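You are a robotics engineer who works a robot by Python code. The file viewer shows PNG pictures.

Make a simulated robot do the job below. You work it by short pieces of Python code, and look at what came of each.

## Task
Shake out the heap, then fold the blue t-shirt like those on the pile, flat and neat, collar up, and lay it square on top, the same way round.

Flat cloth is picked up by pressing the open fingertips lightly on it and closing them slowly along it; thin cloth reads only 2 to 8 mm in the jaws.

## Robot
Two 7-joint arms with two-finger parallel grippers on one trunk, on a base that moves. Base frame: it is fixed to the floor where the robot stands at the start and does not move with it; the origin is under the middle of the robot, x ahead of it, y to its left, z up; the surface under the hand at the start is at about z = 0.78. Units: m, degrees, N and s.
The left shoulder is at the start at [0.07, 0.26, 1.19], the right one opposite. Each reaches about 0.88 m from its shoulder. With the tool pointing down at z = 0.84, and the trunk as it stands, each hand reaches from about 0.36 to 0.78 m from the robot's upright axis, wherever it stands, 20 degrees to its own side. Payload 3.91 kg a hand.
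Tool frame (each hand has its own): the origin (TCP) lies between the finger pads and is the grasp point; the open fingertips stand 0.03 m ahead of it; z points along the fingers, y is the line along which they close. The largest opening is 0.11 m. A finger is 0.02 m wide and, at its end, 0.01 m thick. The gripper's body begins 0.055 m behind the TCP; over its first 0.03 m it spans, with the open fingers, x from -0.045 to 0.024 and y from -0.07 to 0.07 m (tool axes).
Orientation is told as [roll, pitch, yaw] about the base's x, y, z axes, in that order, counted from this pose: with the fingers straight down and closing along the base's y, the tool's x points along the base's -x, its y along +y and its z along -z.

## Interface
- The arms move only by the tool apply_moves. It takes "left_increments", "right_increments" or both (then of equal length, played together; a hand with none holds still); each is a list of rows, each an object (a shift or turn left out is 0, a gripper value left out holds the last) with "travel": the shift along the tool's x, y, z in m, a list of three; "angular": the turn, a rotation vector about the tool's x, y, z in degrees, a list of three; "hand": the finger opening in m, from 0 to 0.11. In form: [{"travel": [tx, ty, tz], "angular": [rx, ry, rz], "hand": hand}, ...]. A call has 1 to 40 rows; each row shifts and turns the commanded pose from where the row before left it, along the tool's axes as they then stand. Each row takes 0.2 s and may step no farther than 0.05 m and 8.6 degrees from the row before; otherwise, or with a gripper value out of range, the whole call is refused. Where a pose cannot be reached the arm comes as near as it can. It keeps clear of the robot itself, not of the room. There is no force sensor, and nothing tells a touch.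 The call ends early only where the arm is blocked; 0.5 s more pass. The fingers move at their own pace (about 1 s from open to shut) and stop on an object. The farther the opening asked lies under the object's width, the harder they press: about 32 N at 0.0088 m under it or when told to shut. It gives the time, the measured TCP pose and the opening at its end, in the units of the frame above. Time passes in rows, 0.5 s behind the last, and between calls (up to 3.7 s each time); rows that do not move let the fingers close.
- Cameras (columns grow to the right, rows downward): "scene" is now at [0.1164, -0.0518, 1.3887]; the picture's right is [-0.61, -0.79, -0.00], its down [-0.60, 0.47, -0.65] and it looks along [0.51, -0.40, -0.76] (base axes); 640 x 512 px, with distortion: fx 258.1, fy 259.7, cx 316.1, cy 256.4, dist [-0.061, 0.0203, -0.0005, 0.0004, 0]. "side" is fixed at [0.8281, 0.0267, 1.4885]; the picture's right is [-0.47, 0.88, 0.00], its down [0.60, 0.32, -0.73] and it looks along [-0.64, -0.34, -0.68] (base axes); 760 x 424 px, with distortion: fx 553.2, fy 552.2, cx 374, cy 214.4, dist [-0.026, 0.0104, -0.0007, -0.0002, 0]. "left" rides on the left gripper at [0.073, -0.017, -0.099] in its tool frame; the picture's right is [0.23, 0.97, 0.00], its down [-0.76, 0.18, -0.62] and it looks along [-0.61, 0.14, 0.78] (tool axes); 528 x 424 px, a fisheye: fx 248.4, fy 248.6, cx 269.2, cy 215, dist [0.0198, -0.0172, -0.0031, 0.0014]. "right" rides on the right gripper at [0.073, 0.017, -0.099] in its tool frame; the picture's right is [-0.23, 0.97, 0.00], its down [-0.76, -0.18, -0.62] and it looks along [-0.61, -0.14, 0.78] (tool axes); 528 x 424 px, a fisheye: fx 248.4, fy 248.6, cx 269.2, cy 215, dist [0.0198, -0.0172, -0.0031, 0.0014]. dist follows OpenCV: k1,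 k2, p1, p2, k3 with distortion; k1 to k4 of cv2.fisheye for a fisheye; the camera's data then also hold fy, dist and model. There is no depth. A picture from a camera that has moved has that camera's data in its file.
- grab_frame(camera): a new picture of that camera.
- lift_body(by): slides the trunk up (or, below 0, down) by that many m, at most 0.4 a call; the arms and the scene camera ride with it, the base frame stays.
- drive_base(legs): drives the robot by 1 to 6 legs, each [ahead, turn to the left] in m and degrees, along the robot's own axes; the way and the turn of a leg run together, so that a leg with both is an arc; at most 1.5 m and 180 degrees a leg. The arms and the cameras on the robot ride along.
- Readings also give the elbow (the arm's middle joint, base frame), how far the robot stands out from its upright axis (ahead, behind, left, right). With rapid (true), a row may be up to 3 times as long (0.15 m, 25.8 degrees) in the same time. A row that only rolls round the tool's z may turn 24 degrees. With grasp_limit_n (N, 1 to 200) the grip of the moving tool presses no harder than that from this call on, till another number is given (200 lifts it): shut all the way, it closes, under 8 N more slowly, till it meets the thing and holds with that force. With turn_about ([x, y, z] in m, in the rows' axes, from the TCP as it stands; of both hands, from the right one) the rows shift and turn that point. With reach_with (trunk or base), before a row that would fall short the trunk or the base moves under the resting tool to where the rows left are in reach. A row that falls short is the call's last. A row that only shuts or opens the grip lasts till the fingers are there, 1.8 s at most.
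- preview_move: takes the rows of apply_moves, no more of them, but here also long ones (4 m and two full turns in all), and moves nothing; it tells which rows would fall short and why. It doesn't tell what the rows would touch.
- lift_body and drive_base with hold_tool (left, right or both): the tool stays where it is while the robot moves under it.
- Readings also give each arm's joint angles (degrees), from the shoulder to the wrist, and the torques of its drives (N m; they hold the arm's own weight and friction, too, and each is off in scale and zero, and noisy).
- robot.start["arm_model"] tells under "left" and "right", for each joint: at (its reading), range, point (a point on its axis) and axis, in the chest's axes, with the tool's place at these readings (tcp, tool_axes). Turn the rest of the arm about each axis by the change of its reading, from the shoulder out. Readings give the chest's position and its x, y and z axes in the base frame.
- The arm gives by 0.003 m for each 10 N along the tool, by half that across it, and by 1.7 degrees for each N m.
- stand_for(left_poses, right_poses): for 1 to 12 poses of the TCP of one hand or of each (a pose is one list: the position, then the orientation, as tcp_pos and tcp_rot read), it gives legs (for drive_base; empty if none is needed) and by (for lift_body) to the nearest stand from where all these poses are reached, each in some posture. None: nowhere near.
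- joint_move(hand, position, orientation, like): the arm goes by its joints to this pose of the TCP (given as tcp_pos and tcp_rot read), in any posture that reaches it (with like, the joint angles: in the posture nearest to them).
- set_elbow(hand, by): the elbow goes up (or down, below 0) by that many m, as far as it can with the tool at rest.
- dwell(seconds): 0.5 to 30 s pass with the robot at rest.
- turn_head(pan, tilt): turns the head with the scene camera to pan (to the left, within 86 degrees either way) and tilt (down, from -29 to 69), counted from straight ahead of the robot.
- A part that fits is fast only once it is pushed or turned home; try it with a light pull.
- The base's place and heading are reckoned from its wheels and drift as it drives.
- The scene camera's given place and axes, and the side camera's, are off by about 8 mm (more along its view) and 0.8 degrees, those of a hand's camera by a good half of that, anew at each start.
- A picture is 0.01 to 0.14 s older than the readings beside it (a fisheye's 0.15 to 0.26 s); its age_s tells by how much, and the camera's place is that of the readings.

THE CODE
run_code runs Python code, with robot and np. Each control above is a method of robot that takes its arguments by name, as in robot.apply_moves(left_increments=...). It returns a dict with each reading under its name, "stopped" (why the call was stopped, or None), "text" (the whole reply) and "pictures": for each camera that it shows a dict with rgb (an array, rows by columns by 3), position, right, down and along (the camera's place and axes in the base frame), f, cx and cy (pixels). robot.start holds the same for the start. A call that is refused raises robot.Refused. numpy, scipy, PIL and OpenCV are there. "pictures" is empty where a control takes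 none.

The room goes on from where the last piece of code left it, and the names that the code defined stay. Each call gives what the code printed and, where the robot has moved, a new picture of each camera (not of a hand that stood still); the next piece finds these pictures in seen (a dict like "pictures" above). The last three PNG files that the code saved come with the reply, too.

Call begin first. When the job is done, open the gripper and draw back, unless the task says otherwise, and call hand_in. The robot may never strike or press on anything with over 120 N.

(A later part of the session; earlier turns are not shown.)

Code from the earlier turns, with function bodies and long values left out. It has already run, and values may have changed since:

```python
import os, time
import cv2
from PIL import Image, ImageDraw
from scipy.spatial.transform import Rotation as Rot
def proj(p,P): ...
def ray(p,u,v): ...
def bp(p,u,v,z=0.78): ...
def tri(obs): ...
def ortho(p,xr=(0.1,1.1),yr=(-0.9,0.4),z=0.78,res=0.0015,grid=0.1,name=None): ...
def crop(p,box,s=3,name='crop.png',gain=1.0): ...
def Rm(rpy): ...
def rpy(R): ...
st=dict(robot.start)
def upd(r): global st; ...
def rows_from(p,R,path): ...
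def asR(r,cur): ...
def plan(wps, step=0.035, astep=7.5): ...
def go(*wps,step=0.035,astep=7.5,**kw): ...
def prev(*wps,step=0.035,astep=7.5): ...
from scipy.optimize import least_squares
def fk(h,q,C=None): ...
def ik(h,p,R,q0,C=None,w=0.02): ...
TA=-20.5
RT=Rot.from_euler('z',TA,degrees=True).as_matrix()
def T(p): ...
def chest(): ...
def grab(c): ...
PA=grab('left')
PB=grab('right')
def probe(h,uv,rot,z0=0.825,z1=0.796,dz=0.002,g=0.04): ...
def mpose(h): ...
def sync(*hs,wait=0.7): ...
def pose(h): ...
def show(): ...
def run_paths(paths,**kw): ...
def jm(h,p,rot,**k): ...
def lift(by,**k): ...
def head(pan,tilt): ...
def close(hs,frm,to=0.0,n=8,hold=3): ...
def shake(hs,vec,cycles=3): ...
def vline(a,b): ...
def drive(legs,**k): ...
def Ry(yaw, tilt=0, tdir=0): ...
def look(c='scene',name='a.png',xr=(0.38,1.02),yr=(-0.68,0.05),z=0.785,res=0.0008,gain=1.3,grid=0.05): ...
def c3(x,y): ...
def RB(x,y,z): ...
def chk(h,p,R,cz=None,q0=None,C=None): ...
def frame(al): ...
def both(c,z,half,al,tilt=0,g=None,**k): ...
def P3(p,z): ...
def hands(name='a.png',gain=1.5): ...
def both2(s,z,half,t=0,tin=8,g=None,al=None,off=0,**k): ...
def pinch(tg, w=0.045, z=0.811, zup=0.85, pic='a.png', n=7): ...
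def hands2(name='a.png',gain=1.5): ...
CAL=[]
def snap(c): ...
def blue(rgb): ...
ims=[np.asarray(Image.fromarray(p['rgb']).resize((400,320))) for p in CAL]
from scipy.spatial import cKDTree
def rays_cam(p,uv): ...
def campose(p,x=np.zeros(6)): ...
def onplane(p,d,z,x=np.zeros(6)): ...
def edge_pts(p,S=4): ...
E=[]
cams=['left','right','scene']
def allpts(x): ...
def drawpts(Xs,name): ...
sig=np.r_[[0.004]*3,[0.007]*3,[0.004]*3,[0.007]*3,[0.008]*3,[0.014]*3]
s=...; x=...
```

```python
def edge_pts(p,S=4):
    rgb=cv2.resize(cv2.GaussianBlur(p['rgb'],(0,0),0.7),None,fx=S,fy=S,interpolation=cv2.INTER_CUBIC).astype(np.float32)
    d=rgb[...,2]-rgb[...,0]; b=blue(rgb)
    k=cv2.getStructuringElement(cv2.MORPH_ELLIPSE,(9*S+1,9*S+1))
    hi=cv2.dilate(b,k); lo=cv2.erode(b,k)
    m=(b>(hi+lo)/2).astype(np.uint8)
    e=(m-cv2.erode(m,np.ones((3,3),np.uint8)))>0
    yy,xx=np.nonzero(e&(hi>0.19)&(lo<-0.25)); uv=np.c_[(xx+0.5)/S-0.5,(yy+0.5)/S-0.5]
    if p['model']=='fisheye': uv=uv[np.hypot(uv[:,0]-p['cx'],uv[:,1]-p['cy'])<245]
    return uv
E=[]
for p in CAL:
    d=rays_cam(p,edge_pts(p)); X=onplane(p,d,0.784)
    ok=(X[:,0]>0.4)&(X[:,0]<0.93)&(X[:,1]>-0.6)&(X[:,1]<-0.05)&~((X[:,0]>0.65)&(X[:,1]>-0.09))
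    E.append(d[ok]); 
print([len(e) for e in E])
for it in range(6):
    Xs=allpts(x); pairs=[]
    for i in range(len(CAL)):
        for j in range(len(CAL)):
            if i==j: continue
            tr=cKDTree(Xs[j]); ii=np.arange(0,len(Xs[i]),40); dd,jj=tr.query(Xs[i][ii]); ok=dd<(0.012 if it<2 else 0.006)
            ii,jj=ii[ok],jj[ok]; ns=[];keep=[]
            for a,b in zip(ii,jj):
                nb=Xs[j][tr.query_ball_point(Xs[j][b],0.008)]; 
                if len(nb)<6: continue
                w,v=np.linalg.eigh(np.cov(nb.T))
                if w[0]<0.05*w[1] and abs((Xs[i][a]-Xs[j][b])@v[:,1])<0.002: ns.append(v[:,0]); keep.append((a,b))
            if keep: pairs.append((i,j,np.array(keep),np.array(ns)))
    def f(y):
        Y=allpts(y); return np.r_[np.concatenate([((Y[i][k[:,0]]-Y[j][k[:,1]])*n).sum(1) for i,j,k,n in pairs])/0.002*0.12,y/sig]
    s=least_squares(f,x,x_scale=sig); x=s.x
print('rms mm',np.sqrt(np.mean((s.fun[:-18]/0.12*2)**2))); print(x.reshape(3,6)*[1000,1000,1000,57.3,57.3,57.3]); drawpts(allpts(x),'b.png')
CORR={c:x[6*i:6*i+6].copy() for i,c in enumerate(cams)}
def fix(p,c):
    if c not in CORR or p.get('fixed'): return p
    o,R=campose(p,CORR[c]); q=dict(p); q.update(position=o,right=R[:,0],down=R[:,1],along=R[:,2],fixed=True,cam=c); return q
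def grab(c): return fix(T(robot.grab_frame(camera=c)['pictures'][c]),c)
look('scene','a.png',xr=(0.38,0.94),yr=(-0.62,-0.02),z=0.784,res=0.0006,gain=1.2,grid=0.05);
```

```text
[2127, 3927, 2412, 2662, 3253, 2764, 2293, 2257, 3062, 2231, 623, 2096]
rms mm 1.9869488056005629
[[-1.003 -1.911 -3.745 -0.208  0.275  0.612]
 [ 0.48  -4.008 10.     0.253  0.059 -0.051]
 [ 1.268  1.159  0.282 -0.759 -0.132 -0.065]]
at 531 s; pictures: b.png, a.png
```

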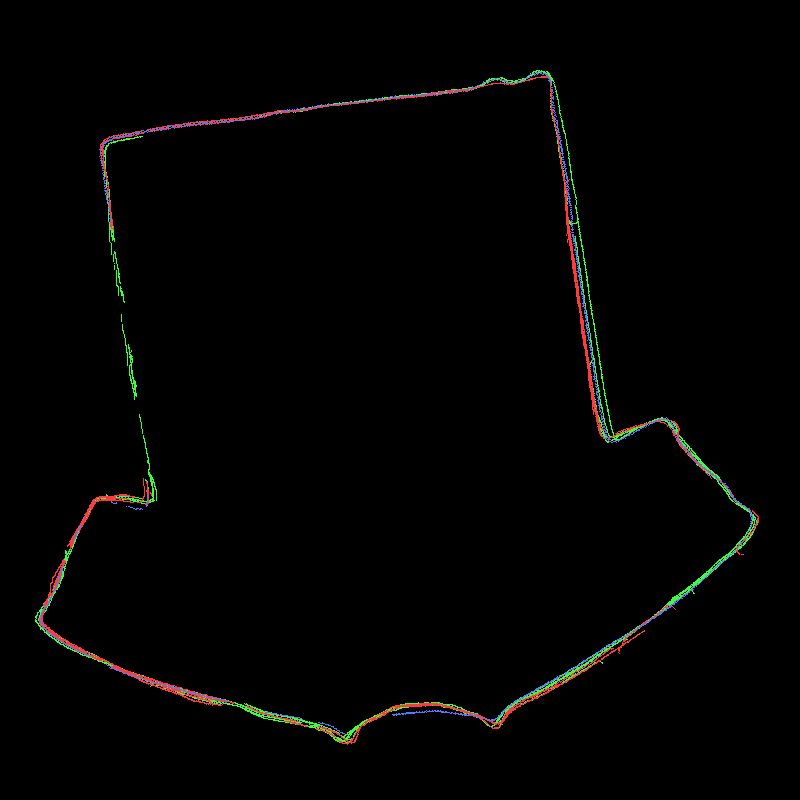

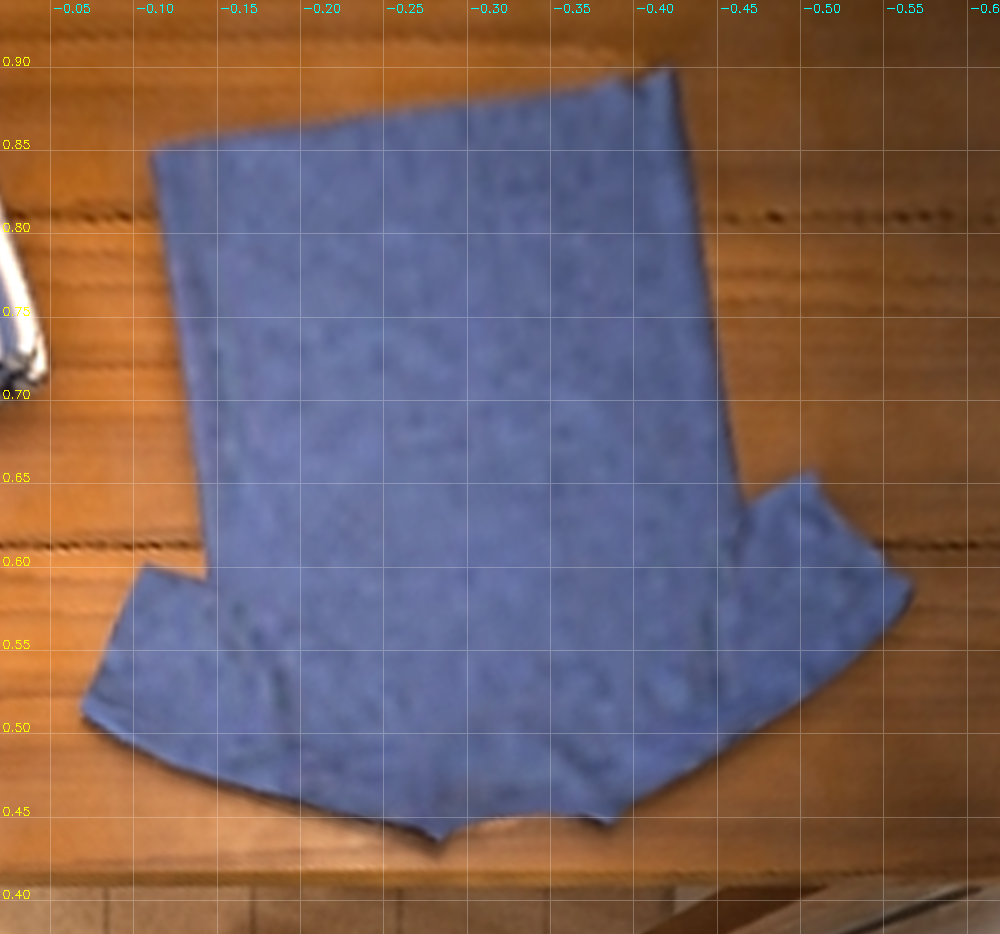

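```python
PAf=fix(PA,'left'); PBf=fix(PB,'right'); Pn=fix(CAL[10],'left')
for n,a,b,c in[('near shoulder',(177,71),(372,202),(281,86)),('near peak',(221,50),(371,218),(303,60)),('far peak',(327,70),(338,254),(380,44)),('fold near',(180,224),(180,195),(321,206))]:
    print(n,tri([(PAf,*a),(PBf,*b),(Pn,*c)]))
look(Pn,'a.png',xr=(0.6,0.92),yr=(-0.1,0.24),z=0.818,res=0.0004,gain=1.3,grid=0.02)
look(PAf,'b.png',xr=(0.6,0.92),yr=(-0.1,0.24),z=0.818,res=0.0004,gain=1.3,grid=0.02);
```

```text
near shoulder (array([0.635, 0.124, 0.812]), [array([2.7, 0.2]), array([ 2.3, -0.2]), array([-0.5,  1.7])])
near peak (array([0.661, 0.159, 0.806]), [array([1.2, 0.6]), array([ 2. , -0.7]), array([0.7, 1. ])])
far peak (array([0.753, 0.197, 0.807]), [array([1.1, 0.4]), array([ 0.5, -0.2]), array([-0.4,  0.5])])
fold near (array([ 0.708, -0.046,  0.815]), [array([ 0.4, -0.9]), array([-2.5,  2.4]), array([-1.1, -0.7])])
at 531 s; pictures: a.png, b.png
```

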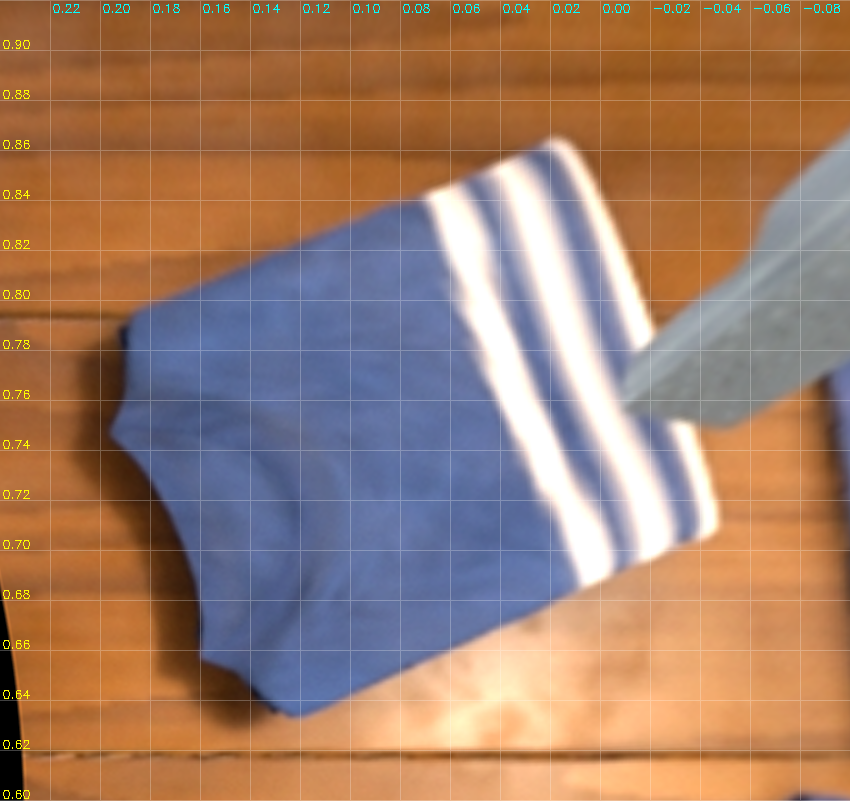

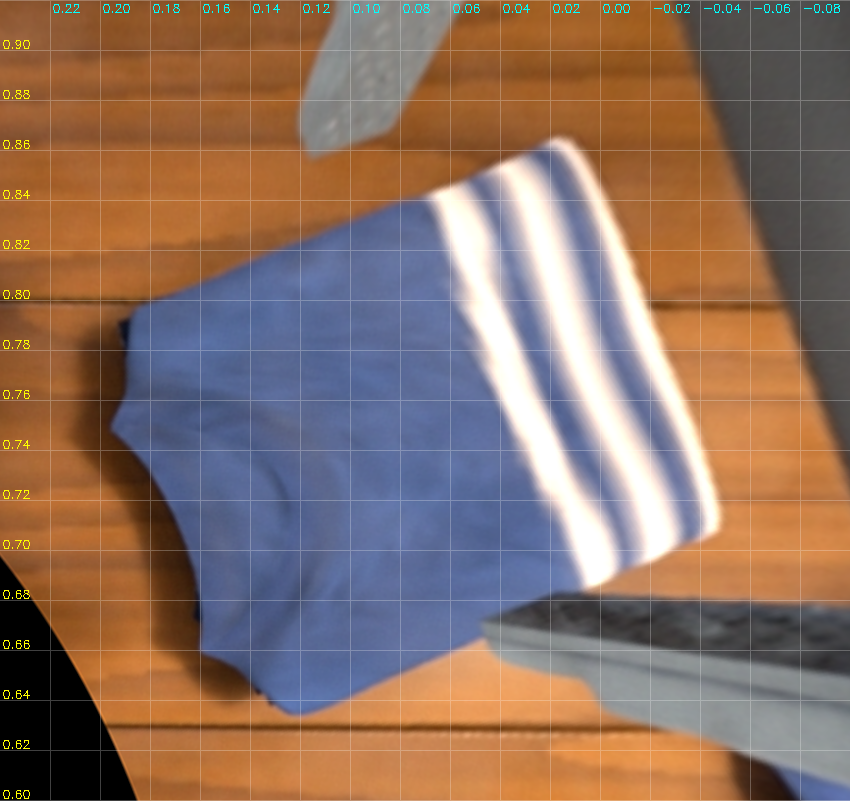

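```python
O=np.array([0.437,-0.3355,0]); AL=8.7; A_,N_=frame(AL)
def SN(s,n,z=0): return O+A_*s+N_*n+np.array([0,0,z])
def toSN(p): d=np.array([p[0],p[1],0])-O; return np.array([d@A_,d@N_])
def Cst(u,v,hd,z): return np.array([u,v,z]),Rot.from_euler('z',hd,degrees=True).as_matrix()
def segd(a,b,c,d):
    t=np.linspace(0,1,12)[:,None]; P=a+(b-a)*t; Q=c+(d-c)*t; return np.min(np.linalg.norm(P[:,None]-Q[None],axis=2))
def evalst(C,poses,verbose=False):
    worst=0; clr=1; q={'left':np.array([90,10,-115,90,-62,5,20.]),'right':np.array([90,10,-115,90,-62,5,0.])}; minv=0
    for ps in poses:
        pts={}
        for h in ps:
            qq,e,a,pt,mx=ik(h,ps[h][0],asR(ps[h][1],None),q[h],C); q[h]=qq; pts[h]=[pt[1],pt[3],pt[5],ps[h][0]]
            worst=max(worst,mx+e*20+a*0.05)
            if verbose: print(h,ps[h][0],qq.round(0),round(mx,2),round(e,3),'elb',pt[3].round(2))
            if h=='right' and pt[3][0]>0.28: minv=min(minv,pt[3][1])
        if len(pts)==2: clr=min(clr,min(segd(pts['left'][i],pts['left'][i+1],pts['right'][j],pts['right'][j+1]) for i in range(3) for j in range(3)))
    return round(worst,2),round(clr,3),round(minv,2)
def foldposes(sg,tl=20):
    out=[]
    for (n1,z1),(n2,z2),t in(((0.147,0.811),(0.22,0.811),0),((0.09,0.85),(0.09,0.92),0),((0.053,0.818),(-0.02,0.818),tl)):
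        R=Ry(AL+180,t,AL+90*sg)
        out.append({'left':(SN(0.425,sg*n1,z1),R),'right':(SN(0.15,sg*n2,z2),R)})
    return out
t0=time.time()
for sg in(1,-1):
    res=[]
    for u,v,hd in[(0.12,-0.115,-19),(0.18,-0.135,-19),(0.24,-0.155,-19),(0.18,-0.05,-19),(0.18,-0.05,-30),(0.22,0.03,-27),(0.2,0.03,-35),(0.24,-0.05,-30),(0.24,-0.1,-40),(0.24,-0.155,-33)]:
        for z in(1.13,1.22):
            print(sg,u,v,hd,z,evalst(Cst(u,v,hd,z),foldposes(sg)))
print(time.time()-t0)
```

```text
1 0.12 -0.115 -19 1.13 (np.float64(2.35), np.float64(0.162), np.float64(-0.57))
1 0.12 -0.115 -19 1.22 (np.float64(2.57), np.float64(0.154), np.float64(-0.56))
1 0.18 -0.135 -19 1.13 (np.float64(1.51), np.float64(0.235), np.float64(-0.61))
1 0.18 -0.135 -19 1.22 (np.float64(1.73), np.float64(0.235), np.float64(-0.6))
1 0.24 -0.155 -19 1.13 (np.float64(1.56), np.float64(0.25), np.float64(-0.64))
1 0.24 -0.155 -19 1.22 (np.float64(1.42), np.float64(0.266), np.float64(-0.63))
1 0.18 -0.05 -19 1.13 (np.float64(2.24), np.float64(0.212), np.float64(-0.58))
1 0.18 -0.05 -19 1.22 (np.float64(2.47), np.float64(0.2), np.float64(-0.57))
1 0.18 -0.05 -30 1.13 (np.float64(1.54), np.float64(0.254), np.float64(-0.54))
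1 0.18 -0.05 -30 1.22 (np.float64(1.74), np.float64(0.253), np.float64(-0.53))
1 0.22 0.03 -27 1.13 (np.float64(2.11), np.float64(0.251), np.float64(-0.53))
1 0.22 0.03 -27 1.22 (np.float64(2.33), np.float64(0.243), np.float64(-0.52))
1 0.2 0.03 -35 1.13 (np.float64(1.78), np.float64(0.261), np.float64(-0.49))
1 0.2 0.03 -35 1.22 (np.float64(1.98), np.float64(0.259), np.float64(-0.47))
1 0.24 -0.05 -30 1.13 (np.float64(1.01), np.float64(0.262), np.float64(-0.58))
1 0.24 -0.05 -30 1.22 (np.float64(1.15), np.float64(0.266), np.float64(-0.57))
1 0.24 -0.1 -40 1.13 (np.float64(2.37), np.float64(0.274), np.float64(-0.57))
1 0.24 -0.1 -40 1.22 (np.float64(2.11), np.float64(0.275), np.float64(-0.56))
1 0.24 -0.155 -33 1.13 (np.float64(2.61), np.float64(0.257), np.float64(-0.61))
1 0.24 -0.155 -33 1.22 (np.float64(2.32), np.float64(0.273), np.float64(-0.61))
-1 0.12 -0.115 -19 1.13 (np.float64(3.52), np.float64(0.135), np.float64(-0.6))
-1 0.12 -0.115 -19 1.22 (np.float64(3.89), np.float64(0.145), np.float64(-0.59))
-1 0.18 -0.135 -19 1.13 (np.float64(2.56), np.float64(0.203), np.float64(-0.65))
-1 0.18 -0.135 -19 1.22 (np.float64(2.9), np.float64(0.19), np.float64(-0.65))
-1 0.24 -0.155 -19 1.13 (np.float64(1.69), np.float64(0.214), np.float64(-0.69))
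-1 0.24 -0.155 -19 1.22 (np.float64(1.99), np.float64(0.207), np.float64(-0.69))
-1 0.18 -0.05 -19 1.13 (np.float64(3.59), np.float64(0.164), np.float64(-0.6))
-1 0.18 -0.05 -19 1.22 (np.float64(3.95), np.float64(0.172), np.float64(-0.6))
-1 0.18 -0.05 -30 1.13 (np.float64(2.7), np.float64(0.22), np.float64(-0.56))
-1 0.18 -0.05 -30 1.22 (np.float64(3.03), np.float64(0.206), np.float64(-0.55))
-1 0.22 0.03 -27 1.13 (np.float64(3.55), np.float64(0.193), np.float64(-0.53))
-1 0.22 0.03 -27 1.22 (np.float64(3.92), np.float64(0.197), np.float64(-0.52))
-1 0.2 0.03 -35 1.13 (np.float64(3.11), np.float64(0.217), np.float64(-0.47))
-1 0.2 0.03 -35 1.22 (np.float64(3.46), np.float64(0.205), np.float64(-0.47))
-1 0.24 -0.05 -30 1.13 (np.float64(2.09), np.float64(0.229), np.float64(-0.6))
-1 0.24 -0.05 -30 1.22 (np.float64(2.4), np.float64(0.23), np.float64(-0.59))
-1 0.24 -0.1 -40 1.13 (np.float64(1.25), np.float64(0.267), np.float64(-0.59))
-1 0.24 -0.1 -40 1.22 (np.float64(1.26), np.float64(0.265), np.float64(-0.59))
-1 0.24 -0.155 -33 1.13 (np.float64(1.4), np.float64(0.264), np.float64(-0.65))
-1 0.24 -0.155 -33 1.22 (np.float64(1.42), np.float64(0.262), np.float64(-0.65))
11.436805486679077
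at 531 s; pictures: none, as the robot has not moved
```

```python
def Rf(ta,tn=0,al=None):
    # closing along N, camera on far side; ta: fingers lean toward +A, tn: toward +N
    al=AL if al is None else al; a,n=frame(al)
    return Rot.from_rotvec(a*np.radians(tn)).as_matrix()@Ry(al+180,ta,al)
print(Rf(0,20)[:,2]@N_, Rf(20)[:,2]@A_)
def foldposes(sg,ta=22,tb=0):
    out=[]
    for (n1,z1),(n2,z2),t in(((0.147,0.811),(0.22,0.811),0),((0.09,0.85),(0.09,0.92),0),((0.053,0.818),(-0.02,0.818),15)):
        out.append({'left':(SN(0.425,sg*n1,z1),Rf(ta,0 if sg>0 else -t)),'right':(SN(0.15,sg*n2,z2),Rf(tb,t*sg))})
    return out
for sg in(1,-1):
    for u,v,hd in[(0.15,-0.125,-19),(0.18,-0.135,-19),(0.21,-0.145,-19),(0.18,-0.08,-25),(0.18,-0.135,-30),(0.21,-0.145,-30),(0.24,-0.155,-33)]:
        print(sg,u,v,hd,[tuple(map(float,evalst(Cst(u,v,hd,z),foldposes(sg)))) for z in(1.15,1.22)])
```

```text
0.34202014332566866 0.34202014332566866
1 0.15 -0.125 -19 [(1.17, 0.193, -0.58), (1.16, 0.192, -0.57)]
1 0.18 -0.135 -19 [(1.25, 0.2, -0.59), (1.2, 0.2, -0.59)]
1 0.21 -0.145 -19 [(1.37, 0.204, -0.61), (1.29, 0.204, -0.6)]
1 0.18 -0.08 -25 [(1.04, 0.202, -0.56), (1.01, 0.202, -0.56)]
1 0.18 -0.135 -30 [(2.2, 0.204, -0.57), (2.08, 0.204, -0.56)]
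1 0.21 -0.145 -30 [(2.25, 0.204, -0.59), (2.09, 0.204, -0.58)]
1 0.24 -0.155 -33 [(2.56, 0.204, -0.59), (2.32, 0.204, -0.59)]
-1 0.15 -0.125 -19 [(2.56, 0.144, -0.63), (2.86, 0.136, -0.62)]
-1 0.18 -0.135 -19 [(2.16, 0.166, -0.65), (2.42, 0.157, -0.65)]
-1 0.21 -0.145 -19 [(1.81, 0.17, -0.67), (2.04, 0.165, -0.67)]
-1 0.18 -0.08 -25 [(2.32, 0.168, -0.6), (2.62, 0.164, -0.59)]
-1 0.18 -0.135 -30 [(1.27, 0.188, -0.62), (1.54, 0.156, -0.61)]
-1 0.21 -0.145 -30 [(1.0, 0.199, -0.64), (1.13, 0.198, -0.64)]
-1 0.24 -0.155 -33 [(1.09, 0.204, -0.65), (1.09, 0.151, -0.65)]
at 531 s; pictures: none, as the robot has not moved
```

```python
for sg,Ls in((1,[(0.15,-0.05,-25),(0.17,-0.05,-25),(0.17,-0.03,-28),(0.19,-0.03,-28),(0.16,-0.07,-22),(0.16,-0.03,-30)]),(-1,[(0.2,-0.12,-35),(0.22,-0.1,-37),(0.21,-0.08,-38),(0.2,-0.1,-40),(0.23,-0.08,-37),(0.22,-0.06,-42)])):
    for u,v,hd in Ls: print(sg,u,v,hd,[tuple(map(float,evalst(Cst(u,v,hd,z),foldposes(sg)))) for z in(1.15,1.22)])
evalst(Cst(0.17,-0.05,-25,1.18),foldposes(1),True)
```

```text
1 0.15 -0.05 -25 [(1.0, 0.195, -0.53), (1.0, 0.193, -0.52)]
1 0.17 -0.05 -25 [(0.99, 0.199, -0.54), (0.99, 0.199, -0.54)]
1 0.17 -0.03 -28 [(0.99, 0.2, -0.52), (0.99, 0.2, -0.51)]
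1 0.19 -0.03 -28 [(0.98, 0.203, -0.54), (0.98, 0.203, -0.53)]
1 0.16 -0.07 -22 [(0.99, 0.195, -0.56), (0.99, 0.194, -0.55)]
1 0.16 -0.03 -30 [(1.0, 0.2, -0.51), (1.0, 0.2, -0.5)]
-1 0.2 -0.12 -35 [(1.0, 0.199, -0.6), (1.0, 0.156, -0.59)]
-1 0.22 -0.1 -37 [(1.0, 0.202, -0.59), (1.09, 0.202, -0.59)]
-1 0.21 -0.08 -38 [(1.09, 0.199, -0.57), (1.35, 0.198, -0.56)]
-1 0.2 -0.1 -40 [(1.13, 0.201, -0.56), (1.12, 0.201, -0.55)]
-1 0.23 -0.08 -37 [(1.01, 0.202, -0.59), (0.97, 0.17, -0.58)]
-1 0.22 -0.06 -42 [(1.0, 0.202, -0.54), (1.22, 0.201, -0.53)]
left [ 0.835 -0.126  0.811] [  90.   15. -117.   78.  -66.  -17.    8.] 0.79 0.0 elb [0.71 0.07 1.16]
right [ 0.552 -0.095  0.811] [  90.  -22. -113.   88.  -67.    0.  -13.] 0.99 0.0 elb [ 0.5  -0.31  1.17]
left [ 0.843 -0.182  0.85 ] [  93.    7. -118.   67.  -68.   -8.    6.] 0.81 0.0 elb [0.69 0.01 1.19]
right [ 0.572 -0.224  0.92 ] [ 109.   -4. -114.  104.  -61.   12.  -17.] 0.78 0.0 elb [ 0.47 -0.42  1.29]
left [ 0.849 -0.219  0.818] [  85.    0. -111.   50.  -69.  -12.   -5.] 0.83 0.0 elb [ 0.67 -0.03  1.14]
right [ 0.588 -0.333  0.818] [  89.   16. -111.   91.  -58.   10.  -47.] 0.76 0.0 elb [ 0.43 -0.54  1.16]
at 531 s; pictures: none, as the robot has not moved
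```

```python
def base():
    b=st['robot x, y, heading']; p=RT.T@np.array([b[0],b[1],0]); return p[0],p[1],b[2]-TA
wrap=lambda a:(a+180)%360-180
def stand(u,v,hd):
    x0,y0,h0=base(); d=np.hypot(u-x0,v-y0); a=np.degrees(np.arctan2(v-y0,u-x0))
    if abs(wrap(a-h0))+abs(wrap(hd-a))>abs(wrap(a+180-h0))+abs(wrap(hd-a-180)): a+=180; d=-d
    print('legs',round(wrap(a-h0),1),round(d,3))
    drive([[0,float(wrap(a-h0))],[float(d),0]])
    drive([[0,float(wrap(hd-base()[2]))]]); print('base',np.round(base(),3))
go(dict(left=(RB(0.48,0.2,1.03),[0,0,-150]),right=(RB(0.48,-0.15,1.03),[0,0,120])))
stand(0.18,-0.02,-25); lift(1.19-chest()[0][2])
go(dict(left=(SN(0.40,0.147,0.90),Rf(22)),right=(SN(0.15,0.20,0.90),Rf(0))))
head(5,55); upd(robot.dwell(seconds=0.7)); show()
def lookS(c,name,sr=(-0.04,0.48),nr=(-0.28,0.28),z=0.784,res=0.0006,gain=1.4,grid=0.02,lines=(0.087,-0.087)):
    p=grab(c) if isinstance(c,str) else c
    q=dict(p); M=np.array([A_,N_,[0,0,1]]); q['position']=M@(p['position']-O)
    for k in('right','down','along'): q[k]=M@p[k]
    q['rgb']=np.clip(p['rgb']*gain,0,255).astype(np.uint8)
    im=ortho(q,xr=sr,yr=nr,z=z,res=res,grid=grid)
    for l in lines:
        cc=int(round((nr[1]-l)/res)); im[::3,cc:cc+1]=(255,0,0)
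    if name: Image.fromarray(im).save(name)
    return p
lookS('left','a.png',sr=(0.3,0.5),nr=(0.0,0.24),res=0.0003); lookS('right','b.png',sr=(0.02,0.25),nr=(0.05,0.3),res=0.0003);
```

```text
legs 76.8 0.113
base [  0.177  -0.021 -23.8  ]
left [ 0.811 -0.127  0.901] [   0.1   22.  -171.1] err [0.9 2.5 0.6] w 0.1099 q [ 103    8 -125   85  -65   -5   20] elb [0.7  0.06 1.26]
right [ 0.554 -0.115  0.898] [  -0.1    0.2 -171.2] err [-1.4 -0.1 -2.4] w 0.1094 q [ 108  -15 -116  104  -56   10   -5] elb [ 0.5  -0.32  1.29]
t 550.1 chest [ 0.176 -0.02   1.192]
at 550 s; pictures: scene, right, left, side, a.png, b.png
```

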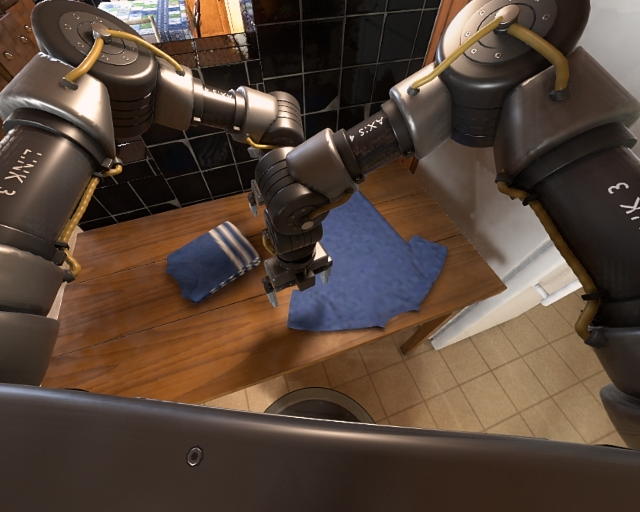

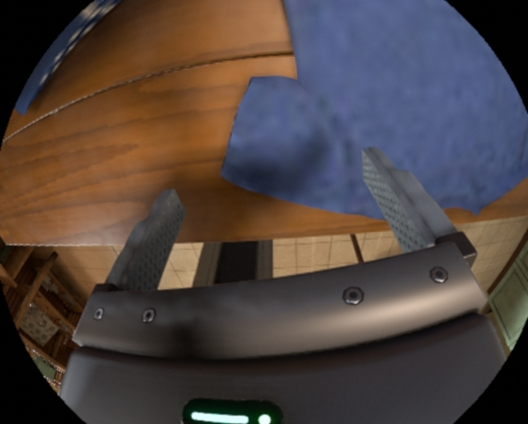

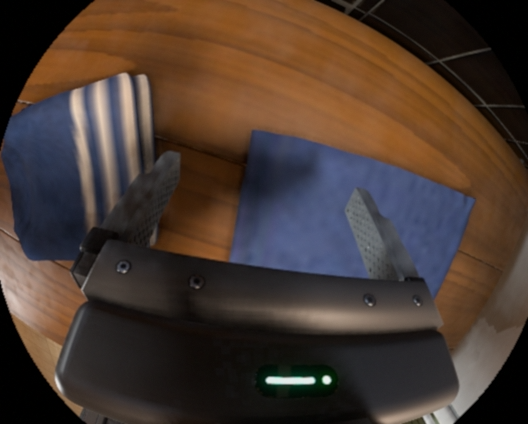

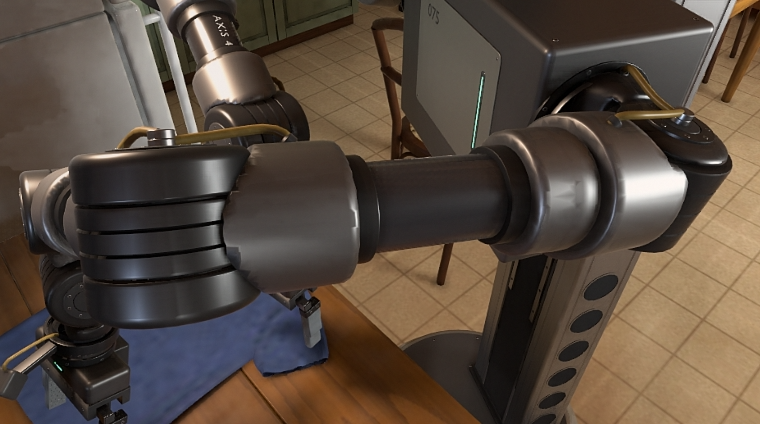

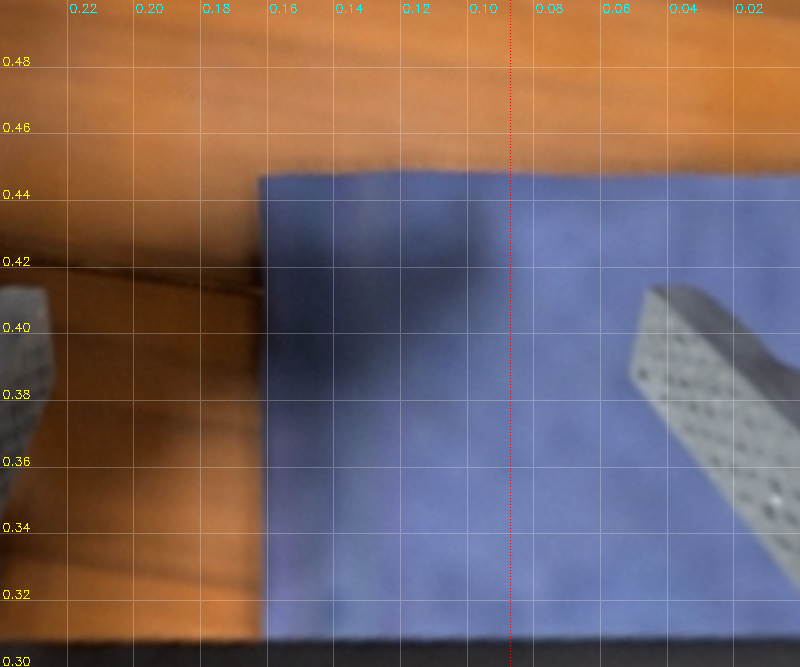

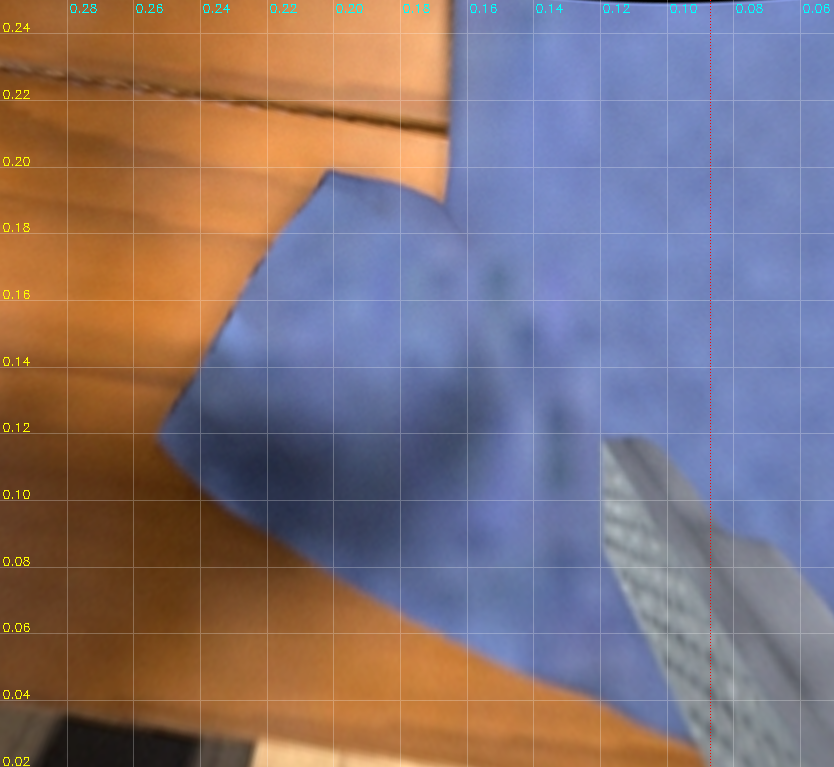

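```python
O=O+N_*0.002
def tip(s,n,z,R,g=None): return (SN(s,n,z)-R[:,2]*0.03,R,g)
def foldpath(sg,hem,slv,taL,taR,tnL,tnR,nf=0.090,zend=(0.791,0.791),K=14,th1=180):
    # hem, slv: (s, material n); returns waypoints
    W=[]
    for th in np.linspace(0,th1,K+1)[1:]:
        t=np.radians(th); f=th/180; w={}
        for h,(s,nm),ta,tn,ze in(('left',hem,taL,tnL,zend[0]),('right',slv,taR,tnR,zend[1])):
            r=nm-nf; n=nf+r*np.cos(t)+0.012*max(0,1-f*4); z=0.785+(ze-0.785)*f+0.82*r*np.sin(t)
            w[h]=tip(s,sg*n,z,Rf(ta,sg*tn*max(0,2*f-1)))
        W.append(w)
    return W
hemP=(0.428,0.128); slvP=(0.135,0.206)
Wf=foldpath(1,hemP,slvP,12,0,8,20)
W0=dict(left=tip(0.428,0.147,0.7825,Rf(12),0.038),right=tip(0.135,0.2285,0.781,Rf(0),0.045))
prev(W0,*Wf,step=0.05,astep=8.5);
```

```text
left hand would fall short: row 14, 15, 16 (row 14: joint 3 at its end (1 is at the shoulder); short by 0.005 m and 1.0 degrees; another posture of the arm reaches the last pose; with reach_with the robot looks for a place from which the rows are in reach)
at 550 s; pictures: scene, side
```

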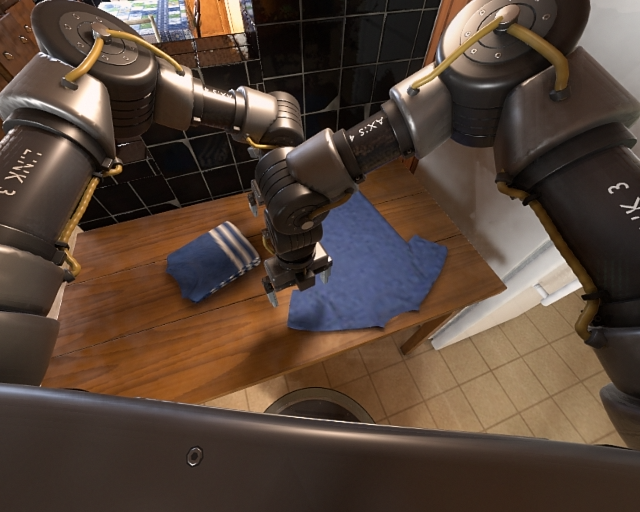

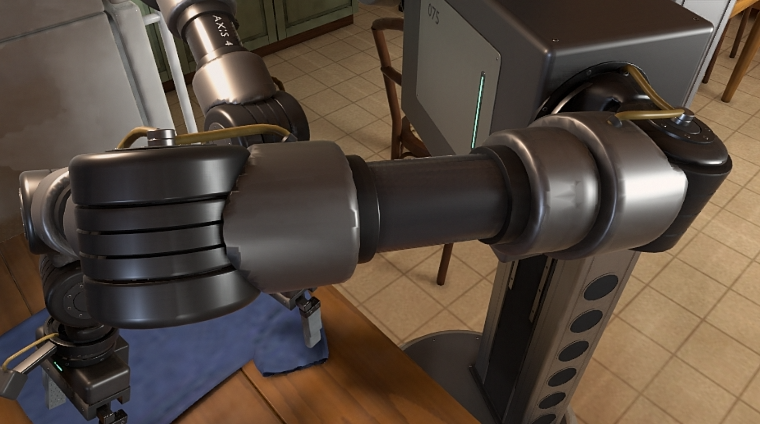

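```python
drive([[0.02,0]],hold_tool='both')
Wf=foldpath(1,hemP,slvP,18,0,0,20)
W0=dict(left=tip(0.428,0.147,0.7835,Rf(18),0.038),right=tip(0.135,0.2285,0.781,Rf(0),0.045))
prev(W0,*Wf,dict(left=tip(0.428,0.01,0.791,Rf(18))),step=0.05,astep=8.5); show()
```

```text
every row is in reach
left [ 0.812 -0.129  0.901] [  -0.1   22.  -171.2] err [0. 0. 0.] w 0.1099 q [ 104    9 -124   90  -67   -7   23] elb [0.71 0.06 1.26]
right [ 0.554 -0.115  0.898] [  -0.1    0.1 -171.3] err [0. 0. 0.] w 0.1094 q [ 108  -16 -115  107  -57    8   -2] elb [ 0.52 -0.32  1.29]
t 552.0 chest [ 0.194 -0.029  1.191]
at 552 s; pictures: scene, side
```

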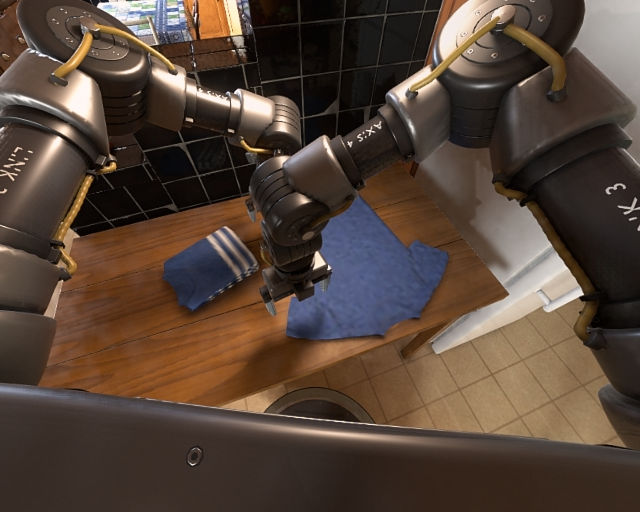

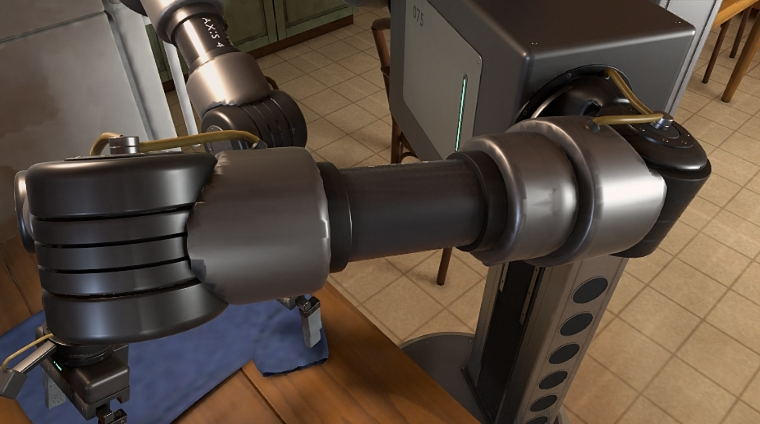

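```python
def up(w,dz): return {h:((v[0]+[0,0,dz],)+tuple(v[1:]) if h in('left','right') else v) for h,v in w.items()}
def close2(ws,n=7):
    go(*[{h:(None,None,float(w*(1-i/n))) for h,w in ws.items()} for i in range(1,n+1)],{**{h:(None,None,0.0) for h in ws},'n':2})
    print('widths',[st[h+'_grip_width'] for h in ws])
go(up(W0,0.035),dict(left=(None,),n=3)); go(dict(W0,step=0.01),dict(left=(None,),n=1)); show(); hands('a.png')
close2({'left':0.038,'right':0.045})
go(*Wf[:7],step=0.015); show(); hands('b.png');
```

```text
left [ 0.828 -0.124  0.814] [   0.1   17.9 -171. ] err [-0.7  0.5  2.1] w 0.0382 q [  92    9 -124   77  -61   -9   13] elb [0.72 0.06 1.19]
right [ 0.535 -0.087  0.813] [  -0.1    0.  -171.2] err [-0.7  0.6  2. ] w 0.0454 q [  89  -19 -115   99  -66   -5   -6] elb [ 0.53 -0.3   1.18]
t 554.6 chest [ 0.193 -0.03   1.198]
widths [0.0053, 0.0035]
left [ 0.836 -0.181  0.85 ] [   0.3   17.9 -171.3] err [-1.2  0.3  2. ] w 0.0029 q [  94    2 -122   66  -64   -2   10] elb [0.7  0.01 1.2 ]
right [ 0.554 -0.227  0.913] [  -0.1   -0.1 -171.2] err [-2.4 -2.4 -0.3] w 0.0035 q [ 101    3 -108  114  -69    3  -14] elb [ 0.5  -0.44  1.26]
t 566.3 chest [ 0.191 -0.03   1.197]
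at 567 s; pictures: scene, right, left, side, a.png, b.png
```

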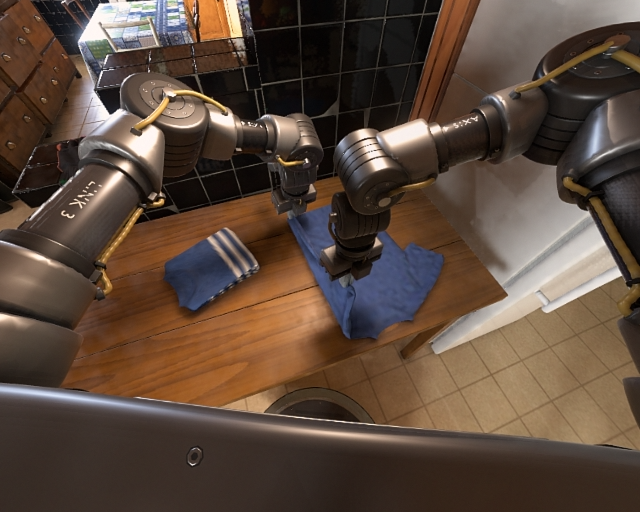

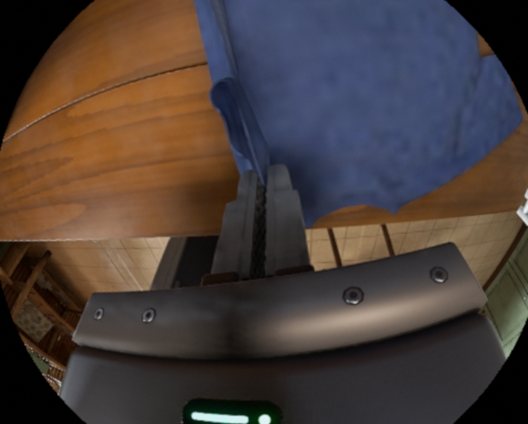

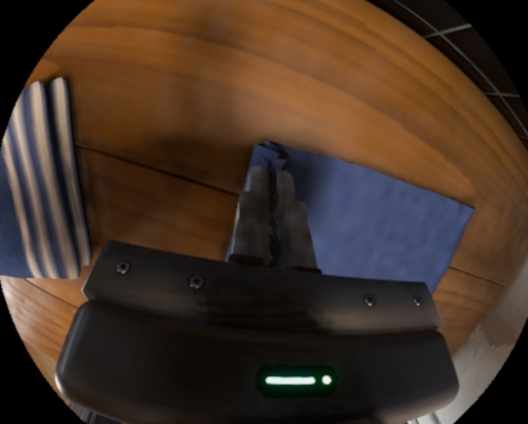

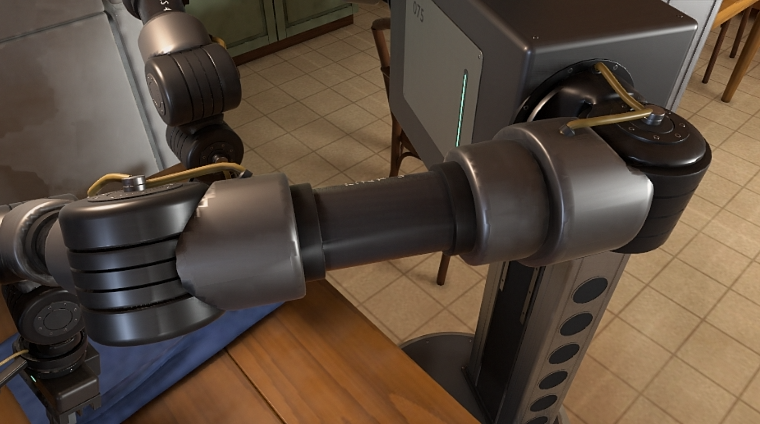

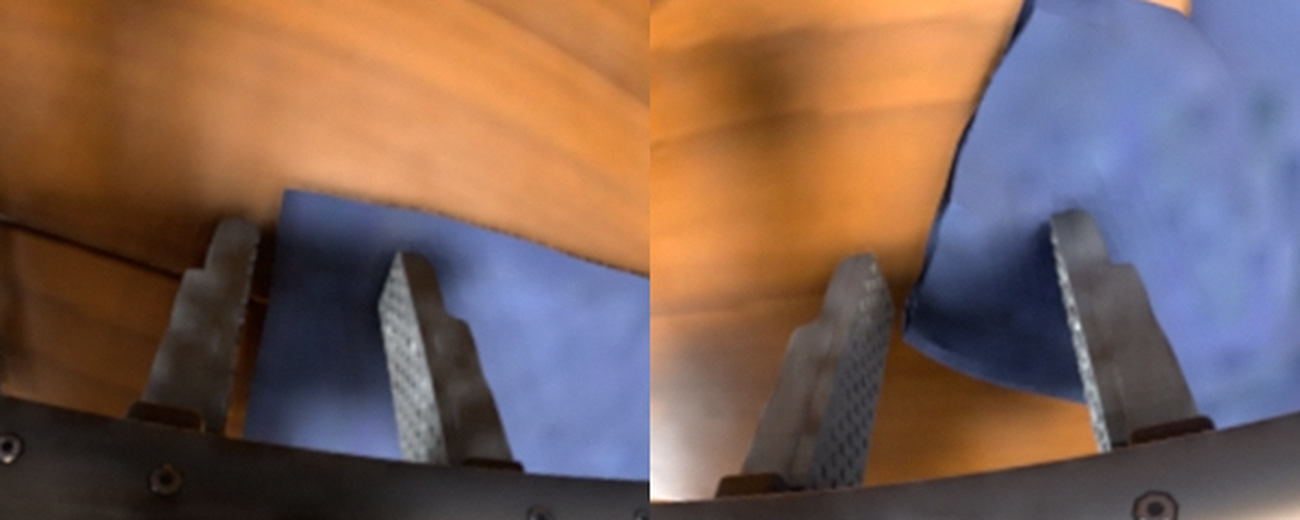

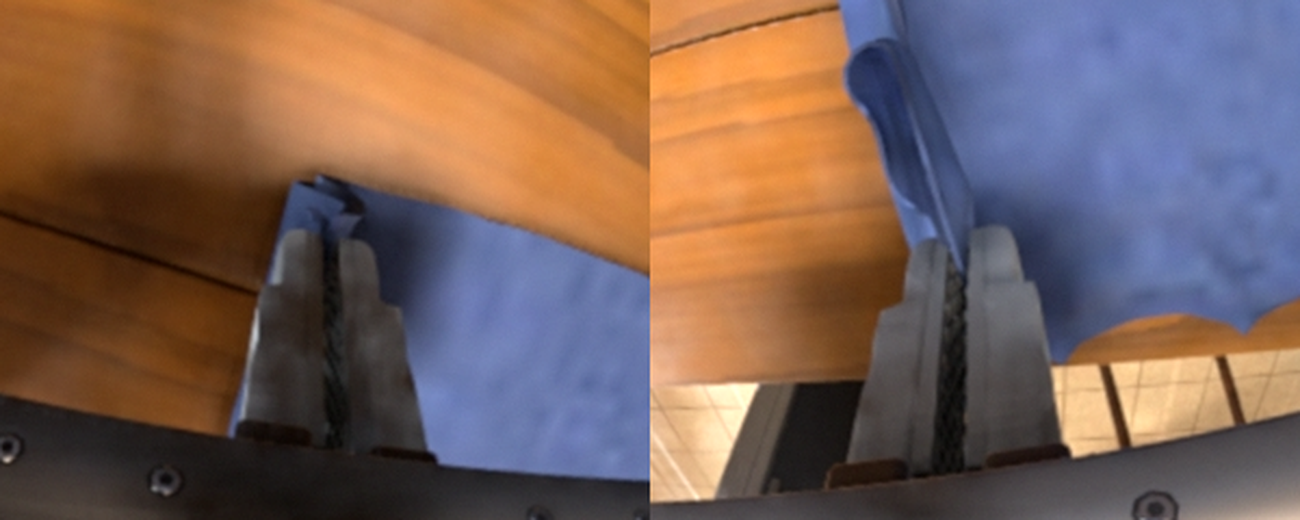

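```python
go(*Wf[7:],step=0.015); upd(robot.dwell(seconds=0.6)); show(); hands('b.png')
lookS('scene','a.png',nr=(-0.28,0.16),z=0.787); lookS('left','c.png',sr=(0.3,0.5),nr=(-0.06,0.18),res=0.0003,z=0.787,gain=1.8);
```

```text
left [ 0.844 -0.219  0.822] [   0.4   17.9 -171.3] err [1.5 0.2 2.1] w 0.0029 q [  88   -7 -125   49  -62    3    4] elb [ 0.68 -0.03  1.17]
right [ 0.576 -0.351  0.82 ] [ -19.8    0.1 -171.1] err [ 0.7 -2.4  0.3] w 0.0035 q [  87   26 -113   97  -54   11  -52] elb [ 0.42 -0.57  1.17]
t 570.7 chest [ 0.192 -0.028  1.196]
at 571 s; pictures: scene, right, left, side, b.png, a.png, c.png
```

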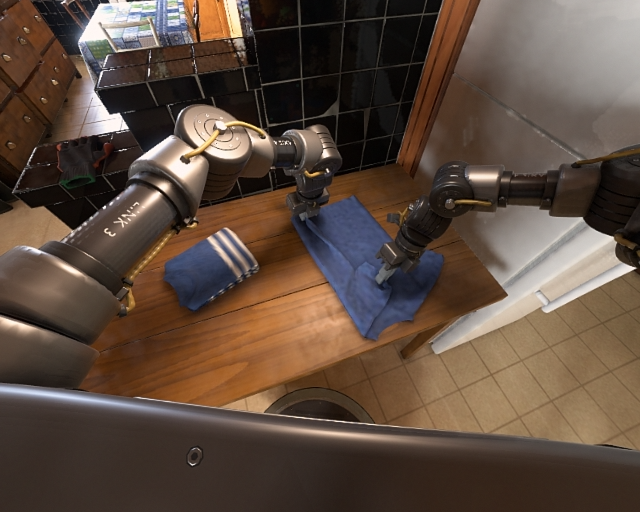

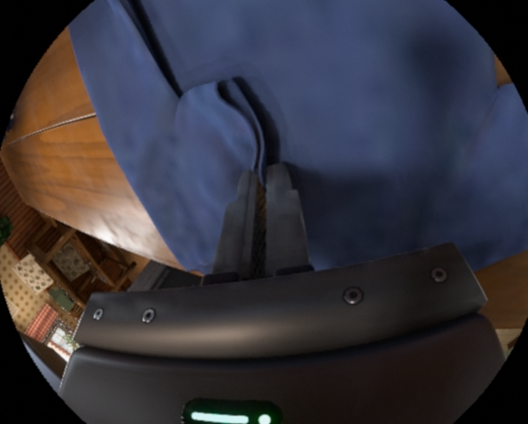

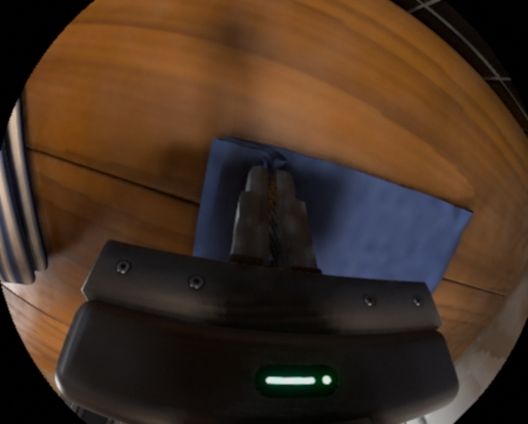

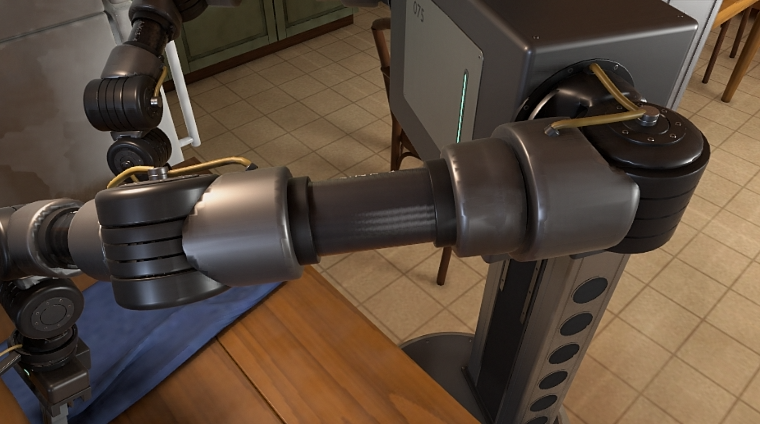

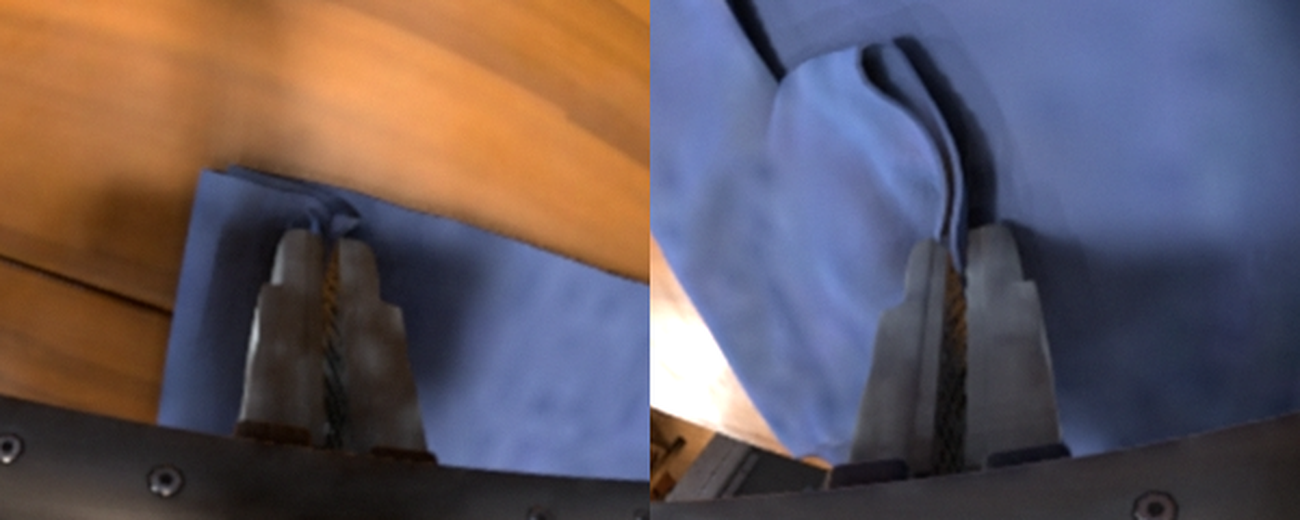

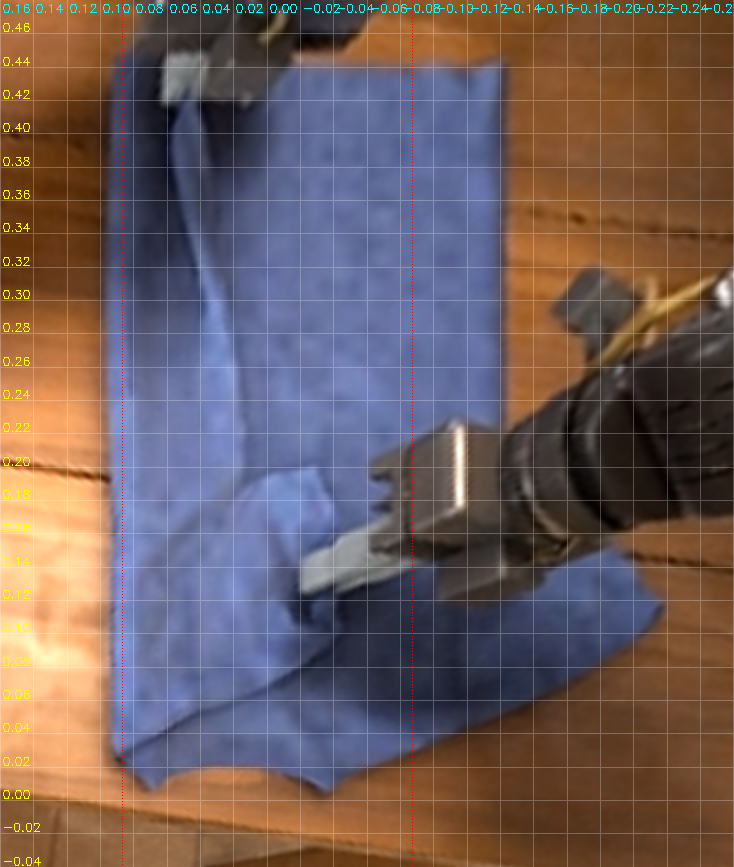

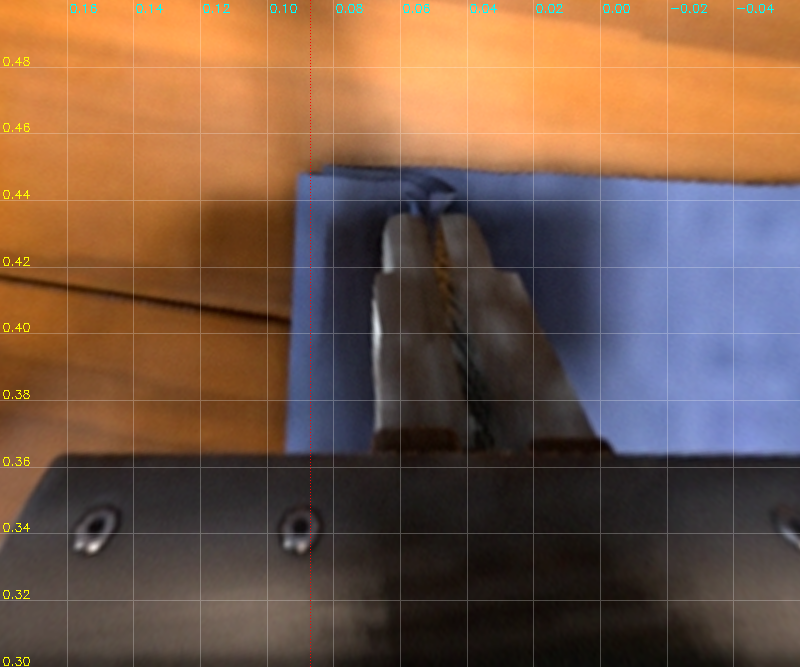

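```python
a=grab('left'); b=grab('right')
print('hem R',toSN(bp(a,473,212,0.784)))
print('armpit R',toSN(bp(b,497,86,0.784)))
lookS(a,'a.png',sr=(0.3,0.5),nr=(-0.2,0.14),res=0.0004,z=0.784,gain=1.8); lookS(b,'b.png',sr=(0.0,0.3),nr=(-0.26,0.14),res=0.0004,z=0.785,gain=1.6);
```

```text
hem R [ 0.442 -0.148]
armpit R [ 0.186 -0.147]
at 571 s; pictures: a.png, b.png
```

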